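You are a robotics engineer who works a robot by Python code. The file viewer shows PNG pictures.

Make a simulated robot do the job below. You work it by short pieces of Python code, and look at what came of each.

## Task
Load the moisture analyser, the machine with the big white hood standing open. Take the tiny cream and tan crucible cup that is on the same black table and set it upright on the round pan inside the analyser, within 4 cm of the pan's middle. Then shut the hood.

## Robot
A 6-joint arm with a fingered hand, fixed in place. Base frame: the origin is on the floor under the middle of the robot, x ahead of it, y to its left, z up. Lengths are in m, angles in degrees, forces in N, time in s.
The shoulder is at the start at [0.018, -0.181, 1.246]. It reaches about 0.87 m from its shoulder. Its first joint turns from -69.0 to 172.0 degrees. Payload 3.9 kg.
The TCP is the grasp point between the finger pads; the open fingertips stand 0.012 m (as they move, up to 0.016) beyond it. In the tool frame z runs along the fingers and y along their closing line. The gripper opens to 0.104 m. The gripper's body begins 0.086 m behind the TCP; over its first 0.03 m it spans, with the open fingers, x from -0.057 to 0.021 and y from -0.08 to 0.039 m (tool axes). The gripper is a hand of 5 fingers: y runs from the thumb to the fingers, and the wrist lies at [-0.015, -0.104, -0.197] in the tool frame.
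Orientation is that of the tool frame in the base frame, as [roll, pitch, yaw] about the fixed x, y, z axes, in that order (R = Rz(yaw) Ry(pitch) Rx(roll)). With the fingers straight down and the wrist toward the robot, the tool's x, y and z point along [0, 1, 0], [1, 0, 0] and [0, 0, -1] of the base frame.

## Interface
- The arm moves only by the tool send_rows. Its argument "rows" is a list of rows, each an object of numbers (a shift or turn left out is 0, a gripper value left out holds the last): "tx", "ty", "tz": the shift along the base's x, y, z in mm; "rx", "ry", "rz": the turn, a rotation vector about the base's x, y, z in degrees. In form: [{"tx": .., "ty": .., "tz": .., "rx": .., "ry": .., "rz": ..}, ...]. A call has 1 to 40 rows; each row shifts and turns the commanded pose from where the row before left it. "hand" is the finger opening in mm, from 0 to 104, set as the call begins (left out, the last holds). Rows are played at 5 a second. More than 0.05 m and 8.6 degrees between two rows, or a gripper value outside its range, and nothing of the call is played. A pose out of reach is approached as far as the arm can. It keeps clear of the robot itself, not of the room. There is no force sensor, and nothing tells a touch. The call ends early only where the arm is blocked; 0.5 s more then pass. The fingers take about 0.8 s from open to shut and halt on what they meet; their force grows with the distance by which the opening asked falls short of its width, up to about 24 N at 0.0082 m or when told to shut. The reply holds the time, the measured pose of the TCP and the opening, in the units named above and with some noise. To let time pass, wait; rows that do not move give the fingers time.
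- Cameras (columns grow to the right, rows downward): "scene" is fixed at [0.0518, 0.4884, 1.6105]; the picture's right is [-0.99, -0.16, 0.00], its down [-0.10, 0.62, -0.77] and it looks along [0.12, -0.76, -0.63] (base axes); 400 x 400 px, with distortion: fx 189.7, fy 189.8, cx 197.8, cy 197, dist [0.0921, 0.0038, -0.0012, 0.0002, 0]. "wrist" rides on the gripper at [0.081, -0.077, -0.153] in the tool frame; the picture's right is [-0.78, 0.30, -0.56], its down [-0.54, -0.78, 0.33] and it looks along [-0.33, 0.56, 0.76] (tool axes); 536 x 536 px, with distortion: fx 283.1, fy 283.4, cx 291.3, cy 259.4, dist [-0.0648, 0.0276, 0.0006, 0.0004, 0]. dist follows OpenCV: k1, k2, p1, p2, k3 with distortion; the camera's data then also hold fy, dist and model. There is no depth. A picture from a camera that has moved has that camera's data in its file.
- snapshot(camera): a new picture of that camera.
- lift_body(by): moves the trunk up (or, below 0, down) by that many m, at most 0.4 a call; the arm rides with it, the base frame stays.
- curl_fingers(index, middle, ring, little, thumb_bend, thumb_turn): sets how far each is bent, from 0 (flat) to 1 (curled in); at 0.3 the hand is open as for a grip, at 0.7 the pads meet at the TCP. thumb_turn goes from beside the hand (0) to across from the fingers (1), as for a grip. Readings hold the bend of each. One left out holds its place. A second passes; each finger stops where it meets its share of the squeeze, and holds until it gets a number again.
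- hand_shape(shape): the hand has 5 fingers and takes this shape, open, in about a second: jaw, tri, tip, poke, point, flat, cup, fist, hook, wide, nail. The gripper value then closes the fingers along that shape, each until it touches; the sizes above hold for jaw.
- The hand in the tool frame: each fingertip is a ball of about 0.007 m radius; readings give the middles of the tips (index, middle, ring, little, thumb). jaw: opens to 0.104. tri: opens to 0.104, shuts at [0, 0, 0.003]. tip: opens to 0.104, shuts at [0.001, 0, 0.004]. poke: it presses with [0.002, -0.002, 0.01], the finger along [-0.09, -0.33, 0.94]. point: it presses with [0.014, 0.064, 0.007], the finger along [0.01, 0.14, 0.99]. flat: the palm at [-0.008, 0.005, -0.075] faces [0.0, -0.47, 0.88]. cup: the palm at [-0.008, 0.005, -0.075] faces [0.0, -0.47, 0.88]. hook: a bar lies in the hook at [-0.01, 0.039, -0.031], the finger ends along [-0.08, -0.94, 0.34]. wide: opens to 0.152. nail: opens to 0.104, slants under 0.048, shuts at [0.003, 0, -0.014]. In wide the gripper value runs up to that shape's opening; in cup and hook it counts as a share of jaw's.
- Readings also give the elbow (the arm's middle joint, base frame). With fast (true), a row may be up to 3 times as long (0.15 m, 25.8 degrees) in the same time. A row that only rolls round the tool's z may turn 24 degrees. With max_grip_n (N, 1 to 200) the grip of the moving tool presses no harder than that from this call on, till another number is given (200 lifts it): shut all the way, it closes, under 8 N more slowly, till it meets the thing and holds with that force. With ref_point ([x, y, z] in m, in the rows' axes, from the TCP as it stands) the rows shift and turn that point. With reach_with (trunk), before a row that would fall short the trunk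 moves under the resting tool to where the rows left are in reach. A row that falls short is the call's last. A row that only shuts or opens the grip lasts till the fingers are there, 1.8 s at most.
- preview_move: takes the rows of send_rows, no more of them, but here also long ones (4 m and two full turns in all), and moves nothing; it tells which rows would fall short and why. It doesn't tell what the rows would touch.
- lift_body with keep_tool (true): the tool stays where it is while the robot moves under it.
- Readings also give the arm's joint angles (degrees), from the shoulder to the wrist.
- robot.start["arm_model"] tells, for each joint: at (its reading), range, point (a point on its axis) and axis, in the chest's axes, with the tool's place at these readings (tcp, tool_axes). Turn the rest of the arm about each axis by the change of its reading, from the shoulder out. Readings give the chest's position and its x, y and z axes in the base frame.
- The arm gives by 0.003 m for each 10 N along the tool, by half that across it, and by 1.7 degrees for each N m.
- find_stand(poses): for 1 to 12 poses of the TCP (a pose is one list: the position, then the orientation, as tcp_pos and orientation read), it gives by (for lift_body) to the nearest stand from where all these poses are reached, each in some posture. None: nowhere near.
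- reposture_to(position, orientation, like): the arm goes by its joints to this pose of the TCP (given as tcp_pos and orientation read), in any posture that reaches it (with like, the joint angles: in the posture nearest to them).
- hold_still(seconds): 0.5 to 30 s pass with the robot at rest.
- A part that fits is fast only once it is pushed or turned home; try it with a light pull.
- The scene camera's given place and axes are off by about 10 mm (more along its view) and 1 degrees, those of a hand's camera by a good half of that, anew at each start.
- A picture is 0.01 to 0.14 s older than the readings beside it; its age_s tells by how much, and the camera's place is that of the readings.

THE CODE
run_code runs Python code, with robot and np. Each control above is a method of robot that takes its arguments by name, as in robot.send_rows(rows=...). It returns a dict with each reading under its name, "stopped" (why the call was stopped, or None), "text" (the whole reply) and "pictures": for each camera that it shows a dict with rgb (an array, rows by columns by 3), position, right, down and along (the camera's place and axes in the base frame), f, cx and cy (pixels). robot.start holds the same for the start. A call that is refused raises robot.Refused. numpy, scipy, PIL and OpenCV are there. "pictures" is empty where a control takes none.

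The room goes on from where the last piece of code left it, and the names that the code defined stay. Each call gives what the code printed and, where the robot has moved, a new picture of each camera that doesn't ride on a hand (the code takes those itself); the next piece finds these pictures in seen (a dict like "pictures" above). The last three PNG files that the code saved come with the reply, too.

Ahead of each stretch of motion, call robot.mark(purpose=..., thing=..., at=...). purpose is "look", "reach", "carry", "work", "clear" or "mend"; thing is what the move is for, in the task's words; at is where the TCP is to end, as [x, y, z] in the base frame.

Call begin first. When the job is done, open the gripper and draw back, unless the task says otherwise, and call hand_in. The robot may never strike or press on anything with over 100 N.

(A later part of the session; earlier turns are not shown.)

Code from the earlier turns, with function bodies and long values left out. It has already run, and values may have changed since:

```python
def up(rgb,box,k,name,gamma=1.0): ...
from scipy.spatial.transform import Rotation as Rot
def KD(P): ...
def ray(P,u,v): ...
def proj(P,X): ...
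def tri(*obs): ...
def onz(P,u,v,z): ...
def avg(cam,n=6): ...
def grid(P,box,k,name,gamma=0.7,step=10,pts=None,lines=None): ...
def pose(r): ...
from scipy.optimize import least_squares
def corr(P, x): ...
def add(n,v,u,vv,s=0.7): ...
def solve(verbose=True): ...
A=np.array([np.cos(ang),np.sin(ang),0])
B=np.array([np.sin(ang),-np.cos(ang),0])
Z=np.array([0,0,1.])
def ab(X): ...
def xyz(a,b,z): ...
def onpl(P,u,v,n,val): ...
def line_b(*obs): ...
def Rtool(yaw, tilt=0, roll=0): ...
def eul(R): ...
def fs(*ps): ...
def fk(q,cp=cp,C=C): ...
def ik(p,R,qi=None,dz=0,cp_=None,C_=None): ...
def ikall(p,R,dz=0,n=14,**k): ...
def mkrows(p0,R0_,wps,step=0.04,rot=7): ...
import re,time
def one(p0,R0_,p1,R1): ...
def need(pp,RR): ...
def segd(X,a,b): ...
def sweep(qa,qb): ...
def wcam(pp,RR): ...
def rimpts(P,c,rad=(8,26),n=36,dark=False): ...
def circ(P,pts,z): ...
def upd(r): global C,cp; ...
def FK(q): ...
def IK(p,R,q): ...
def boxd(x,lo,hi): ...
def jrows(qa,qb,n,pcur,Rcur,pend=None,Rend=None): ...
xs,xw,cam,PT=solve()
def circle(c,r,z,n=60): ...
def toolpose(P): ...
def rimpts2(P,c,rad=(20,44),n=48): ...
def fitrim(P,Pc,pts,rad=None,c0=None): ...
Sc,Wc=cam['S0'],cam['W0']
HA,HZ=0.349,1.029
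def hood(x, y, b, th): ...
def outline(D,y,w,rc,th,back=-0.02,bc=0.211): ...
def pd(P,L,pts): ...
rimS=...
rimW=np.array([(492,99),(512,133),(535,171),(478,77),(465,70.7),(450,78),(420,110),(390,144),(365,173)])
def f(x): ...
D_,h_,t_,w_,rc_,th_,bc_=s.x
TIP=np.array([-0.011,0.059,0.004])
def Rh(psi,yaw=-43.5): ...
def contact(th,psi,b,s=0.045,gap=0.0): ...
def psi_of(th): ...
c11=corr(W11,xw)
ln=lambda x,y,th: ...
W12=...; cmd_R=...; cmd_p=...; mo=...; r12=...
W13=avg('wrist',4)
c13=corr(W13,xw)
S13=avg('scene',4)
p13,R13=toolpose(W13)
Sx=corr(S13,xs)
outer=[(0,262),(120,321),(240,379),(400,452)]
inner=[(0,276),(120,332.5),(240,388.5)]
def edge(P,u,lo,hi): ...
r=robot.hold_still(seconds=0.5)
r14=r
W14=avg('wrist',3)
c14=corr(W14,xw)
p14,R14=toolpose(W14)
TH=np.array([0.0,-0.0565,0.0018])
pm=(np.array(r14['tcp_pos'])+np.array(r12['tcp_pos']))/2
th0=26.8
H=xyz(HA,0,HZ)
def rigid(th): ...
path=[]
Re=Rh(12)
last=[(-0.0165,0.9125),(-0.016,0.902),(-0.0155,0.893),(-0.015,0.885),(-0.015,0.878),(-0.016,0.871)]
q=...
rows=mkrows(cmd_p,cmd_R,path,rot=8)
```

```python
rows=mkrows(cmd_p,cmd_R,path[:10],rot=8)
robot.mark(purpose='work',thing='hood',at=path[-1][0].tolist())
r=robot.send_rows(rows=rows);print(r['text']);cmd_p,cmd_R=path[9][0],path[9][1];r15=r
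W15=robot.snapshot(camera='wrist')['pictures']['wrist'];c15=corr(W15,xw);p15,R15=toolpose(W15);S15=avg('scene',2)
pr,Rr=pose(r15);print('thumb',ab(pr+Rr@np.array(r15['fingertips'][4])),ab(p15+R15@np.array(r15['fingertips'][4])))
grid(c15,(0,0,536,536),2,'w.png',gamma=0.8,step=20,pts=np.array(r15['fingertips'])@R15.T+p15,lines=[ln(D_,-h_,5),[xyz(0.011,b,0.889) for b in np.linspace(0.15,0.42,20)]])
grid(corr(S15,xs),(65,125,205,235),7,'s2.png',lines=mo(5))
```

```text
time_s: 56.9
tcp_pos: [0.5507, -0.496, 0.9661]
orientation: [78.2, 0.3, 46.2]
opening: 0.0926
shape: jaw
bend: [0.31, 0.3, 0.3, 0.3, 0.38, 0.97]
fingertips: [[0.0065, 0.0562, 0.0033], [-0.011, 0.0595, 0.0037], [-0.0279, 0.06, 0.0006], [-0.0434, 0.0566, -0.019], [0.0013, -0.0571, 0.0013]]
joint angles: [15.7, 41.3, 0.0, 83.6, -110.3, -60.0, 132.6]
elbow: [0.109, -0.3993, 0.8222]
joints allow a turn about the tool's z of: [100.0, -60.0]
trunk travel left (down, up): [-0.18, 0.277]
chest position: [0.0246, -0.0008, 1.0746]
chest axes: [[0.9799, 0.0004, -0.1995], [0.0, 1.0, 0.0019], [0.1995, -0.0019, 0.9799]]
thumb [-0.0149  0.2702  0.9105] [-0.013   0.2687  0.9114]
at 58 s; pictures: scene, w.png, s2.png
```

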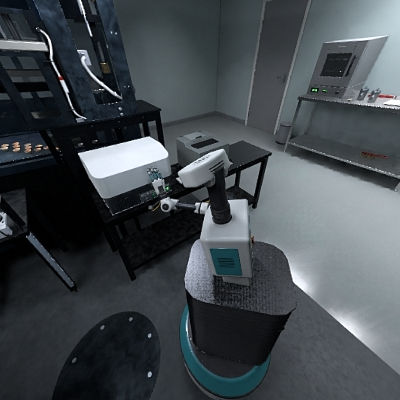

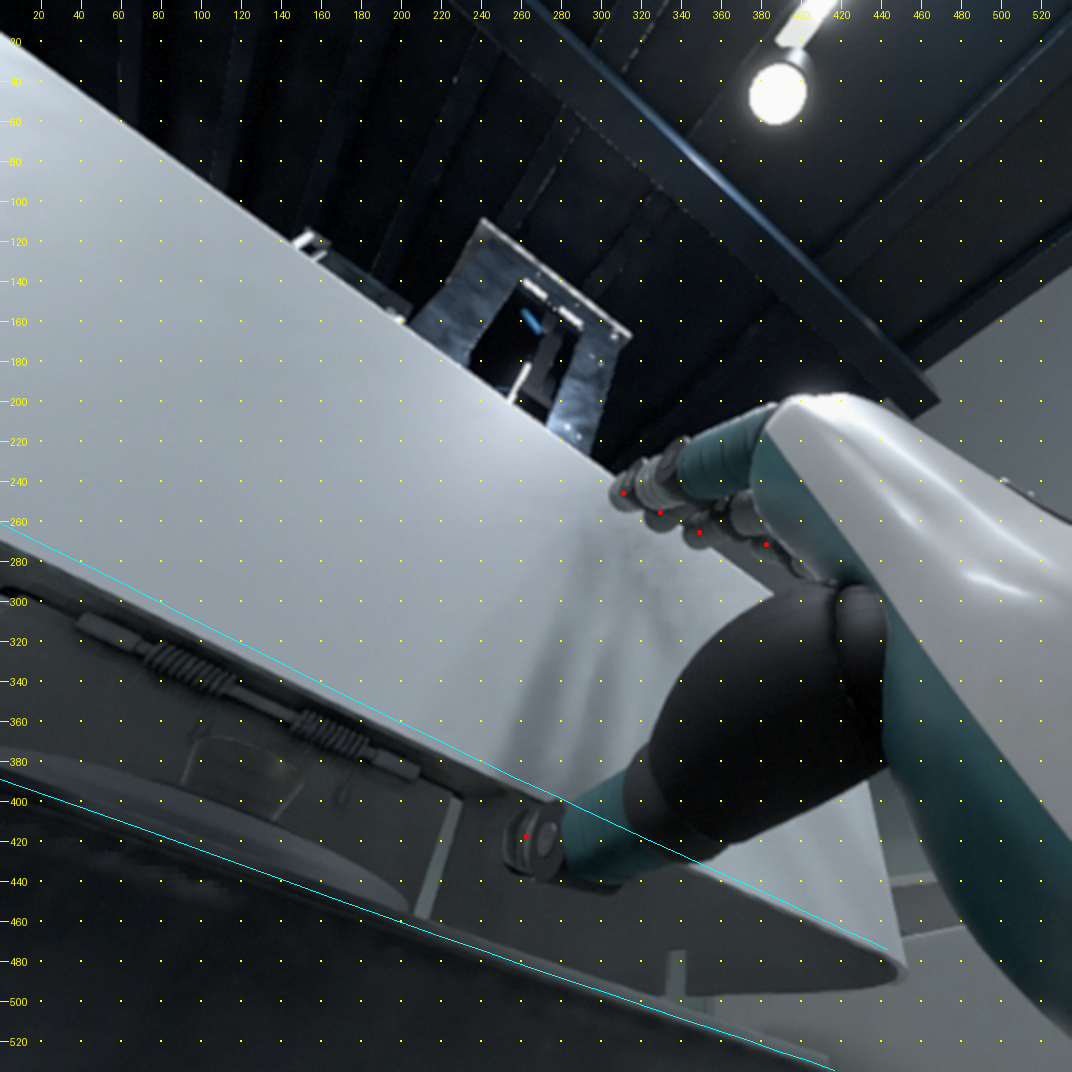

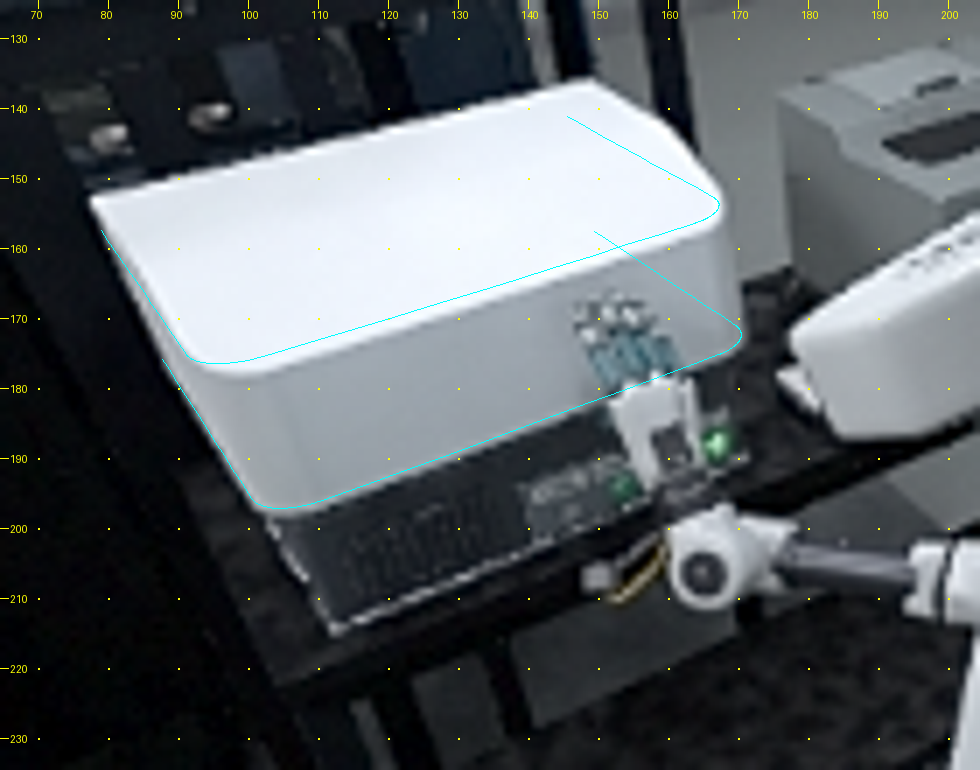

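```python
last=[(-0.0165,0.904),(-0.016,0.896),(-0.0155,0.889),(-0.015,0.883),(-0.015,0.878),(-0.0155,0.873),(-0.018,0.869)]
pth=[(xyz(a_,0.269,z_)-Re@TH,Re,0.05) for a_,z_ in last]
r=robot.send_rows(rows=mkrows(cmd_p,cmd_R,pth));print(r['tcp_pos'],r['stopped'],r['bend']);cmd_p=pth[-1][0]
W16=robot.snapshot(camera='wrist')['pictures']['wrist'];c16=corr(W16,xw)
grid(c16,(0,0,536,536),2,'w.png',gamma=0.8,step=20,lines=[ln(D_,-h_,0),[xyz(0.011,b,0.889) for b in np.linspace(0.15,0.42,20)]])
back=[(cmd_p-0.02*A-0.002*Z,Re,0.021),(cmd_p-0.055*A+0.012*Z,Rh(4),0.04),(cmd_p-0.09*A+0.04*Z-0.01*B,Rh(-4),0.05),(cmd_p-0.115*A+0.065*Z-0.02*B,Rh(-12),0.05)]
rows=mkrows(cmd_p,cmd_R,back,rot=8.3);print(len(rows),robot.preview_move(rows=rows)['text'])
```

```text
[0.5492, -0.4952, 0.9234] None [0.31, 0.3, 0.3, 0.3, 0.34, 0.97]
4 every row is in reach
fingertips at the last pose, as now bent (base frame): [[0.495, -0.407, 1.042], [0.485, -0.421, 1.044], [0.471, -0.43, 1.046], [0.446, -0.428, 1.047], [0.472, -0.394, 0.928]]
at 63 s; pictures: scene, w.png
```

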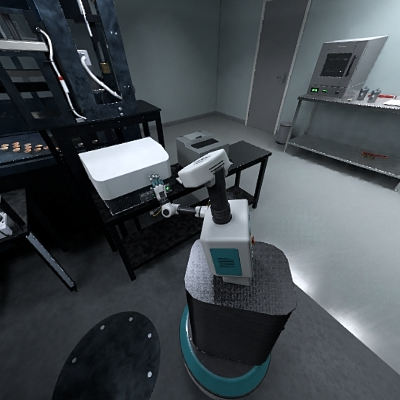

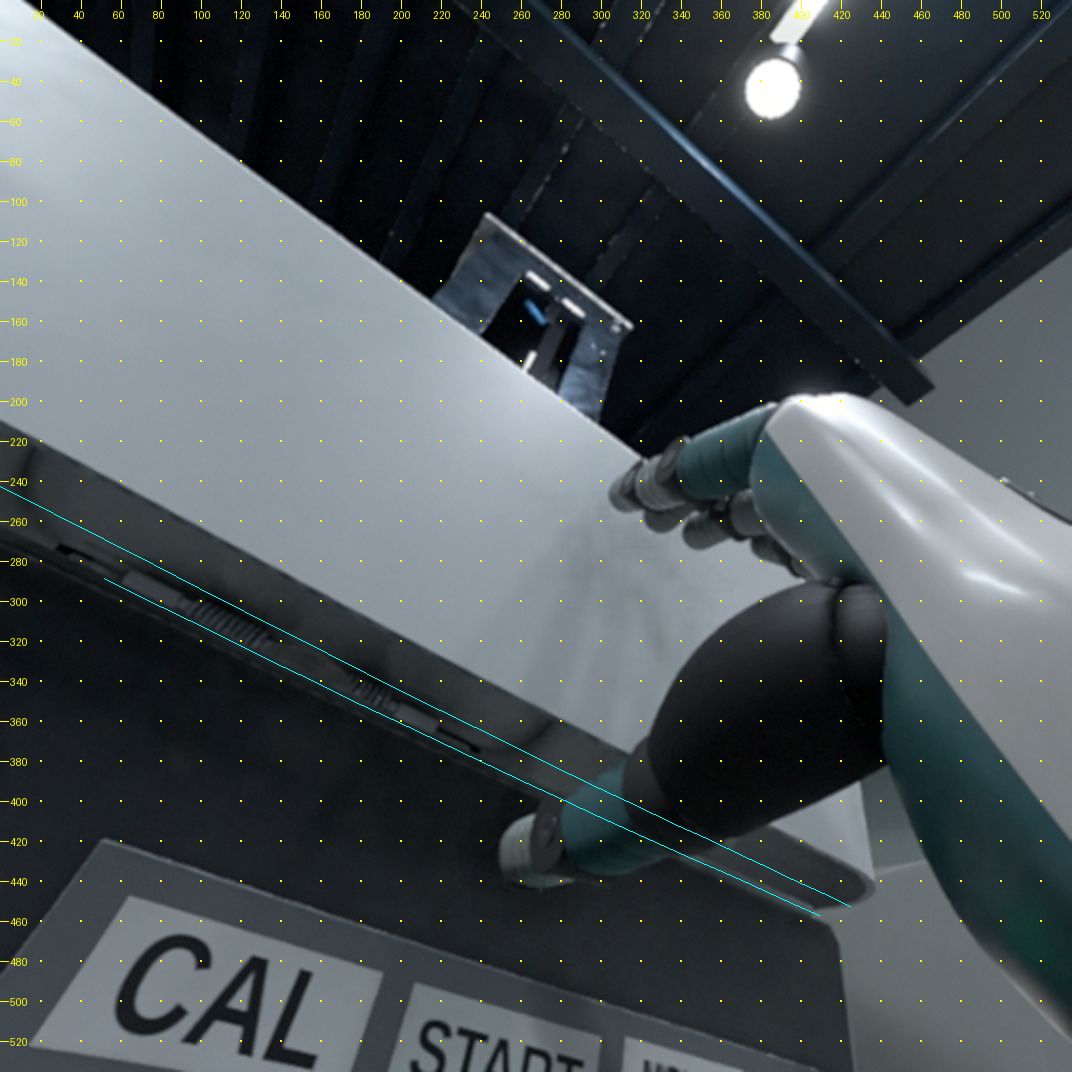

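```python
W17=avg('wrist',4);c17=corr(W17,xw);S17=avg('scene',6);Sx=corr(S17,xs)
print([(edge(P,100,240,290),edge(P,200,300,340)) for P in (W16,W17)])
pts=np.array([(u,edge(W17,u,int(210+0.52*u-12),int(210+0.52*u+12))) for u in (40,100,160,220)]);print(pts)
for th in (0,1,1.5,2,2.5):print(th,ab(hood(D_,-h_,0.2,th)),np.round(pd(c17,np.array(ln(D_,-h_,th)),pts),1))
grid(c17,(300,380,480,500),6,'w.png',gamma=0.7,step=10,lines=[mo(1.7)[0][100:]])
grid(Sx,(70,130,180,220),10,'s2.png',lines=mo(1.7)[:1])
grid(Sx,(70,130,180,220),10,'s3.png')
```

```text
[(np.float64(263.2), np.float64(317.1)), (np.float64(263.6), np.float64(317.3))]
[[ 40.  231.1]
 [100.  263.6]
 [160.  296. ]
 [220.  327.8]]
0 [-0.0163  0.2     0.8856] [-29.  -27.3 -25.9 -24.5]
1 [-0.0187  0.2     0.892 ] [-11.5 -10.9 -10.5 -10.1]
1.5 [-0.0199  0.2     0.8952] [-3.  -2.9 -3.  -3.1]
2 [-0.0211  0.2     0.8984] [5.3 4.9 4.4 3.7]
2.5 [-0.0222  0.2     0.9017] [13.4 12.5 11.5 10.4]
at 68 s; pictures: w.png, s2.png, s3.png
```

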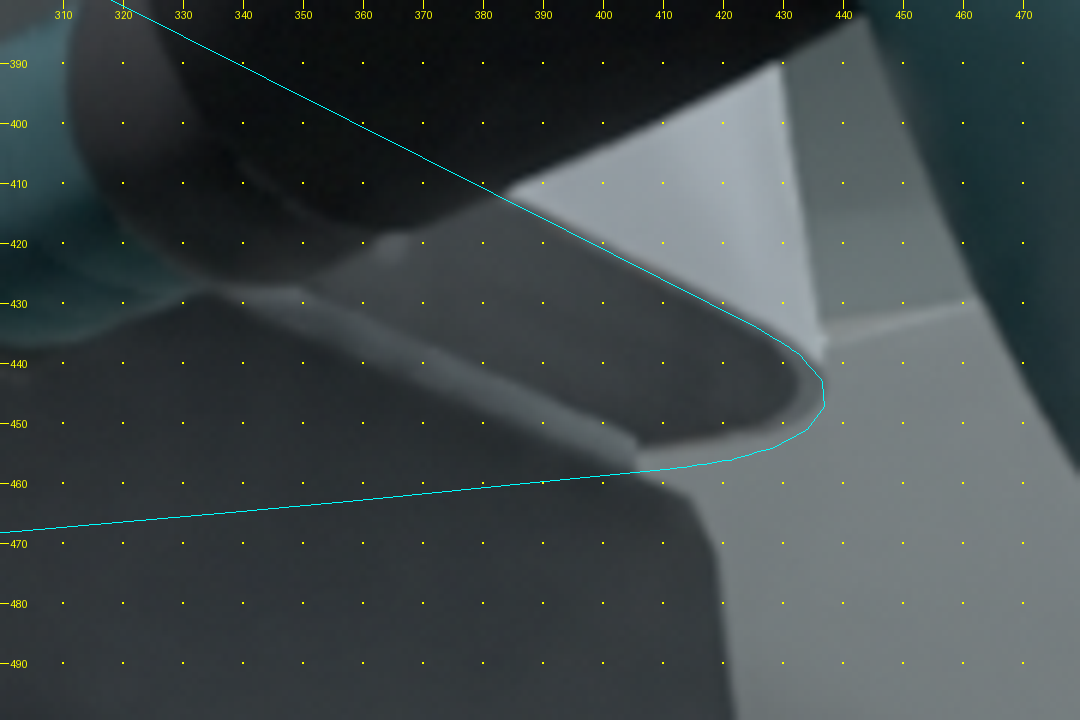

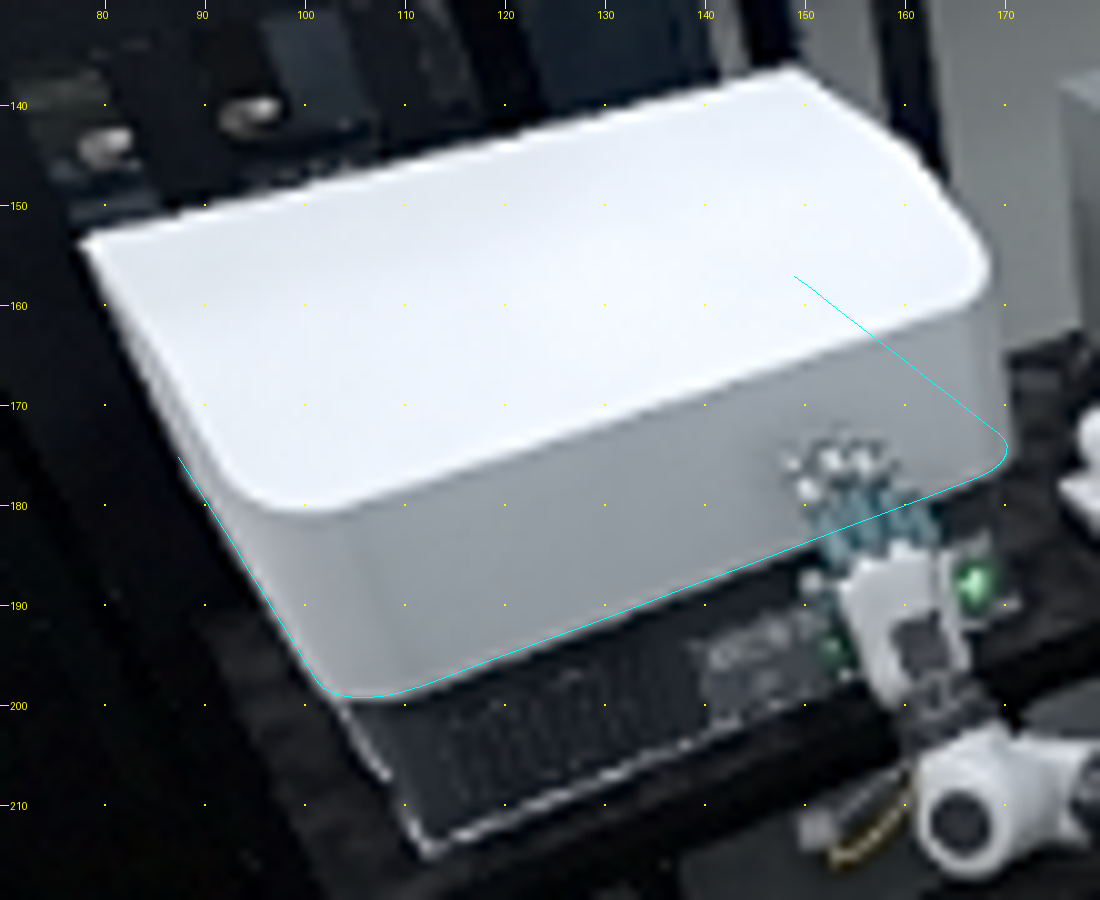

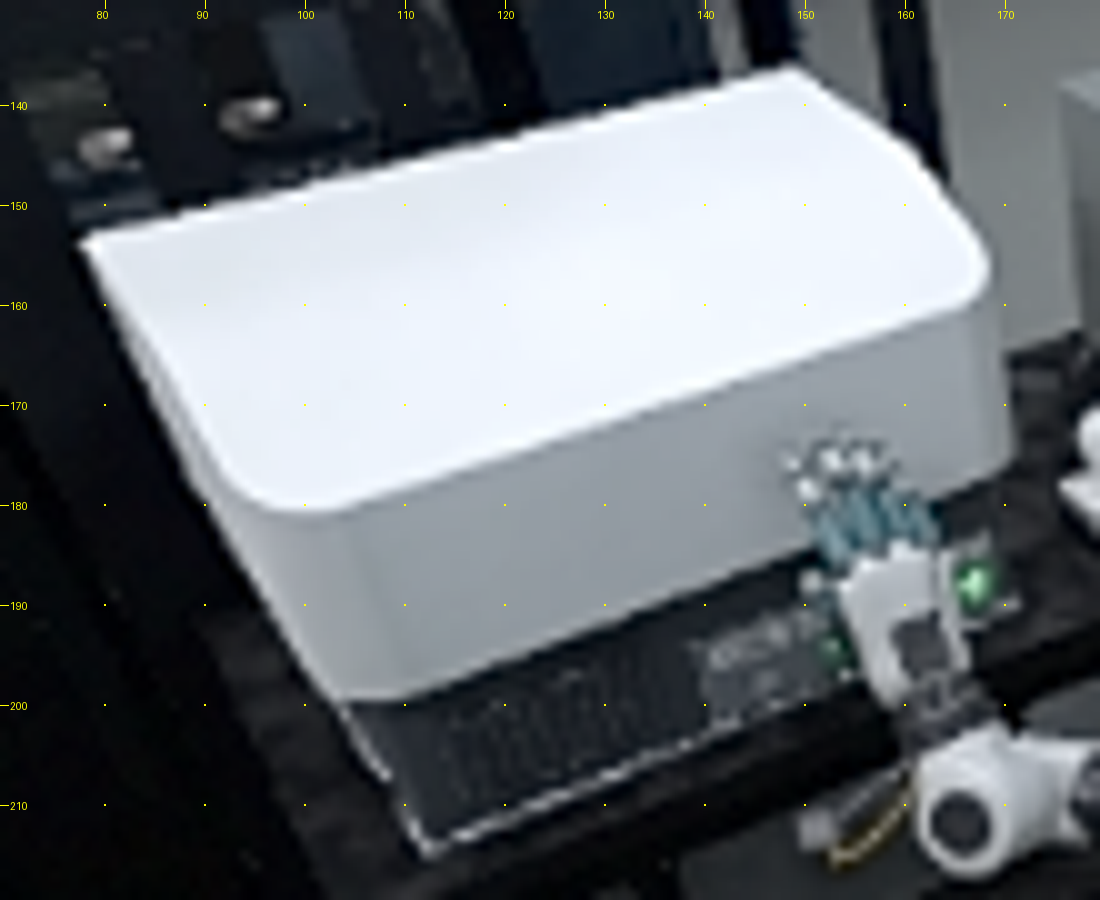

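```python
grid(c14,(180,440,480,530),4,'w.png',gamma=0.6,step=10,lines=[mo(26.8)[0][100:]])
grid(c15,(180,440,480,536),4,'w2.png',gamma=0.6,step=10,lines=[mo(4.8)[0][100:]])
grid(c11,(180,300,420,536),4,'w3.png',gamma=0.6,step=10,lines=[mo(68.1)[0][100:]])
```

```text
at 68 s; pictures: w.png, w2.png, w3.png
```

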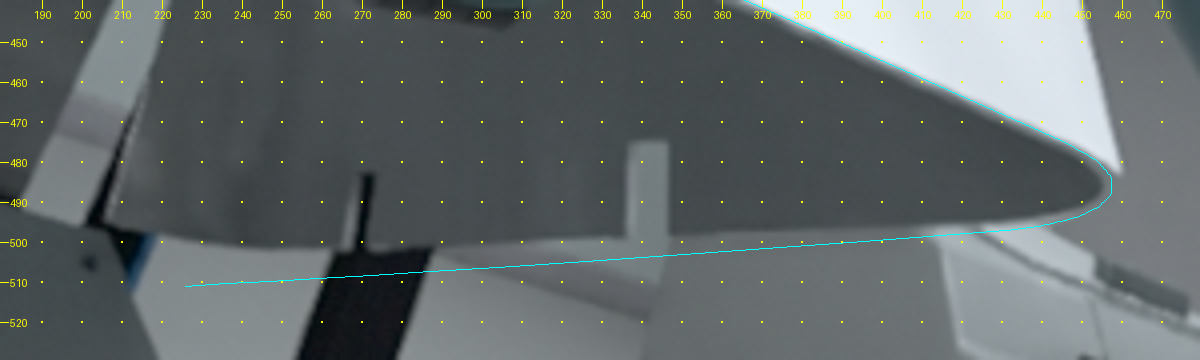

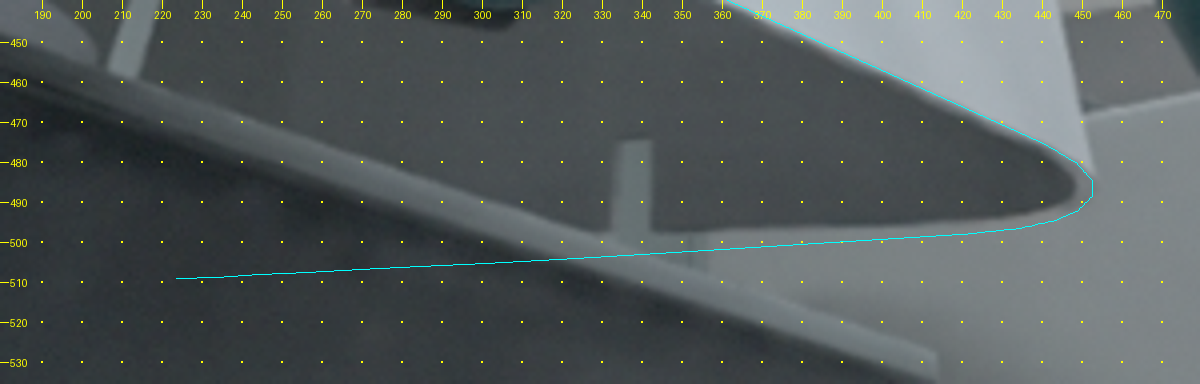

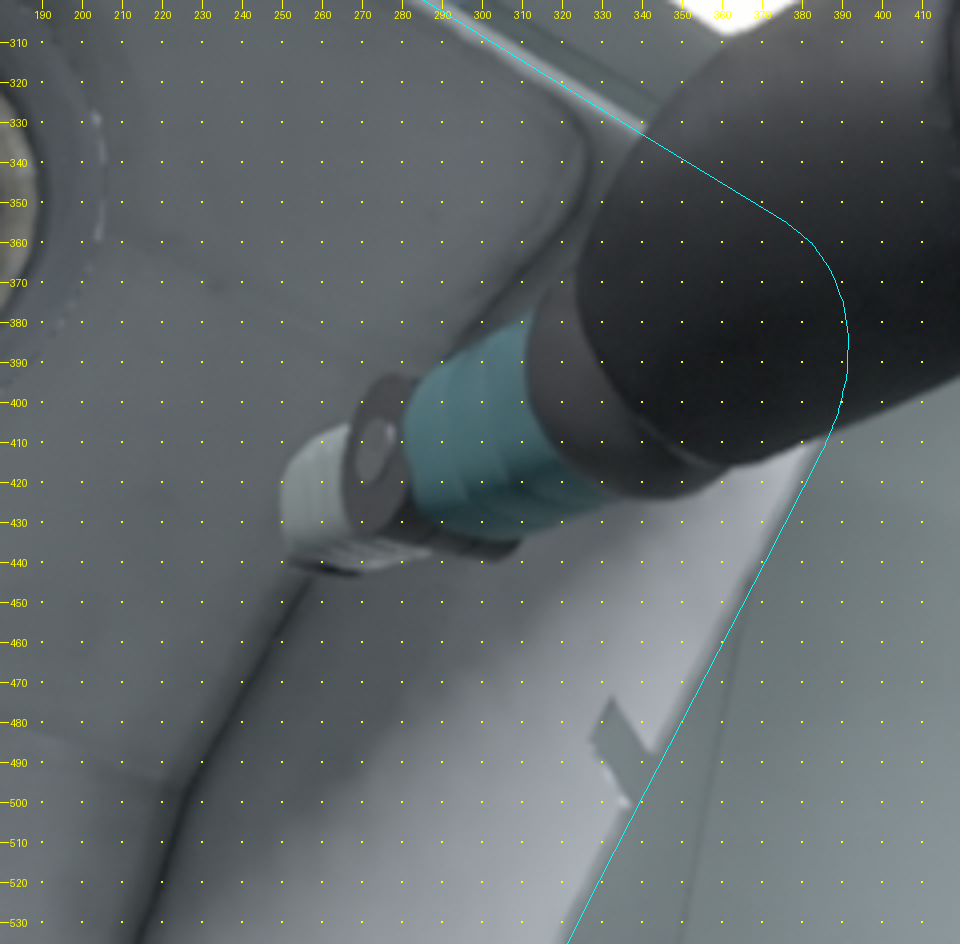

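```python
fr=lambda P,us,v0,sl:[(u,edge(P,u,int(v0+sl*u-12),int(v0+sl*u+12))) for u in us]
d14=np.array(fr(W14,(80,150,220),269,0.48)+[(400,453.5),(430,467.5),(410,496),(380,497.5),(350,498.7),(320,499.5),(290,501),(265,502)])
d15=np.array(fr(W15,(80,150,220),269,0.48)+[(400,457.5),(420,466.5),(410,495),(380,496.3),(350,497.7)])
d17=np.array(list(pts)+[(400,420),(420,430.5),(410,454)])
def f(x):
    D,h,w,rc,bc,t0,t14,t15,t17,ha,hz=x
    global HA,HZ
    HA,HZ=ha,hz
    o=lambda th:outline(D,-h,w,rc,th,bc=bc)
    return np.r_[pd(Sc,o(t0),rimS),np.array(pd(Wc,o(t0),rimW))/2,np.array(pd(c14,o(t14)[60:],d14))/1.5,np.array(pd(c15,o(t15)[60:],d15))/1.5,np.array(pd(c17,o(t17)[60:],d17))/1.5,
       pd(Sx,o(t17),np.array([(110,199),(130,191),(145,185.3)])),(bc-0.21)/0.004,(ha-0.349)/0.004,(hz-1.029)/0.002]
s=least_squares(f,[D_,h_,w_,rc_,bc_,68,26.8,4.8,1.7,0.349,1.029],x_scale=[.01]*5+[1]*4+[.01]*2);print(s.x.round(4));print(np.sqrt(np.diag(np.linalg.inv(s.jac.T@s.jac))).round(4));print(s.fun.round(1))
```

```text
[3.64800e-01 1.35100e-01 2.36100e-01 4.71000e-02 2.06200e-01 6.71754e+01
 2.55146e+01 3.36550e+00 3.97700e-01 3.47400e-01 1.03030e+00]
[0.0035 0.0028 0.0024 0.006  0.0016 0.6026 0.3034 0.3817 0.4071 0.0035
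 0.0017]
[ 0.4  0.1 -0.1  0.1  0.2 -0.2 -0.4 -0.2  0.6  0.3  0.3  0.3 -0.1 -0.1
 -0.5 -0.1 -0.7  0.4 -0.1 -0.5 -0.6  0.3  0.3  0.2 -1.  -0.6 -0.2 -0.3
 -0.1  0.2  0.  -0.1  0.5  0.5  0.2 -0.5 -0.6  0.5  0.3  0.1  0.3  0.3
  0.1 -0.1 -0.5 -0.3  0.3  0.7  0.1 -0.  -0.9 -0.4  0.7]
at 68 s; pictures: none, as the robot has not moved
```

```python
robot.mark(purpose='clear',thing='hood',at=back[-1][0].tolist())
r=robot.send_rows(rows=rows,hand=104);print(r['text'])
W18=avg('wrist',3);c18=corr(W18,xw);S18=avg('scene',4)
x=s.x
Lr=outline(x[0],-x[1],x[2],x[3],0,bc=x[4])
grid(c18,(0,0,536,536),2,'w.png',gamma=0.7,step=40,lines=[Lr[70:140]])
grid(corr(S18,xs),(60,120,215,235),7,'s2.png')
```

```text
time_s: 69.1
tcp_pos: [0.4794, -0.402, 0.9874]
orientation: [102.4, 0.0, 46.4]
opening: 0.0965
shape: jaw
bend: [0.31, 0.3, 0.3, 0.3, 0.34, 0.97]
fingertips: [[0.0065, 0.0562, 0.0033], [-0.011, 0.0595, 0.0037], [-0.0279, 0.06, 0.0006], [-0.0434, 0.0566, -0.019], [0.0004, -0.0604, 0.001]]
joint angles: [5.1, 29.0, 0.0, 124.2, -72.9, -55.0, 77.7]
elbow: [0.0604, -0.3421, 0.772]
joints allow a turn about the tool's z of: [130.0, -30.0]
trunk travel left (down, up): [-0.18, 0.277]
chest position: [0.0248, -0.0014, 1.0755]
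chest axes: [[0.98, 0.0001, -0.1991], [0.0001, 1.0, 0.0014], [0.1991, -0.0014, 0.98]]
at 71 s; pictures: scene, w.png, s2.png
```

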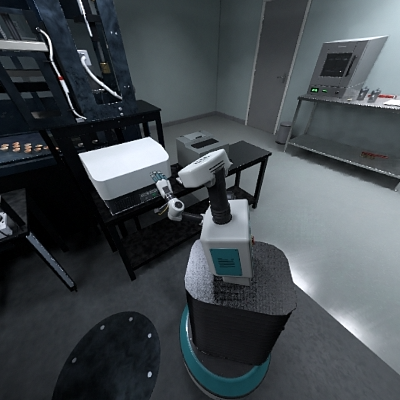

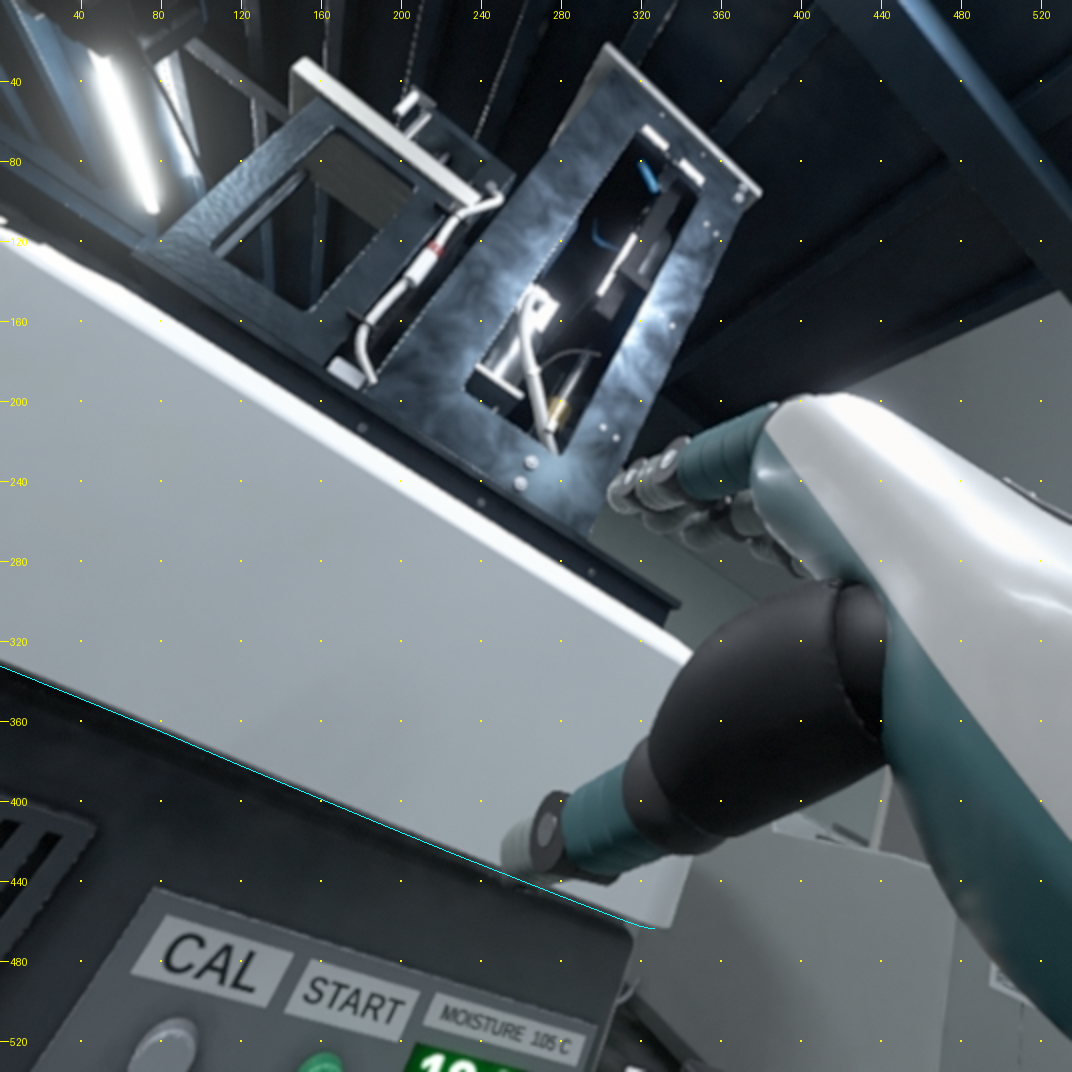

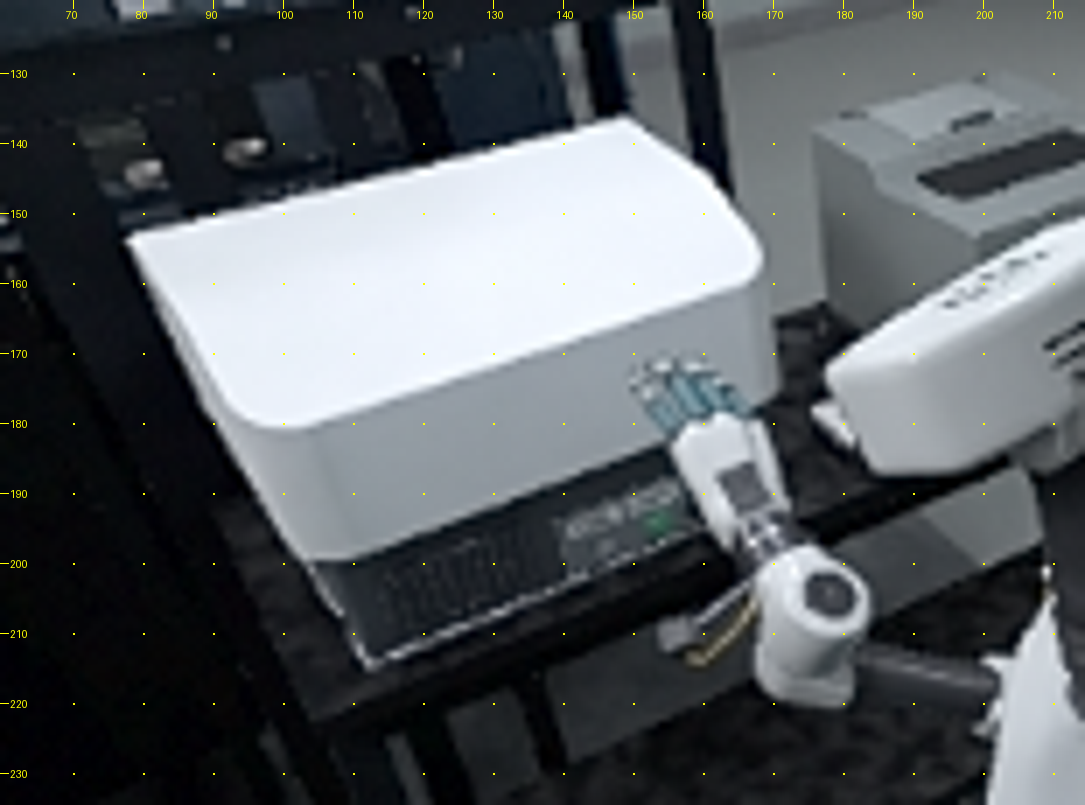

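Request:
hand_in()

```text
Handed in.
```

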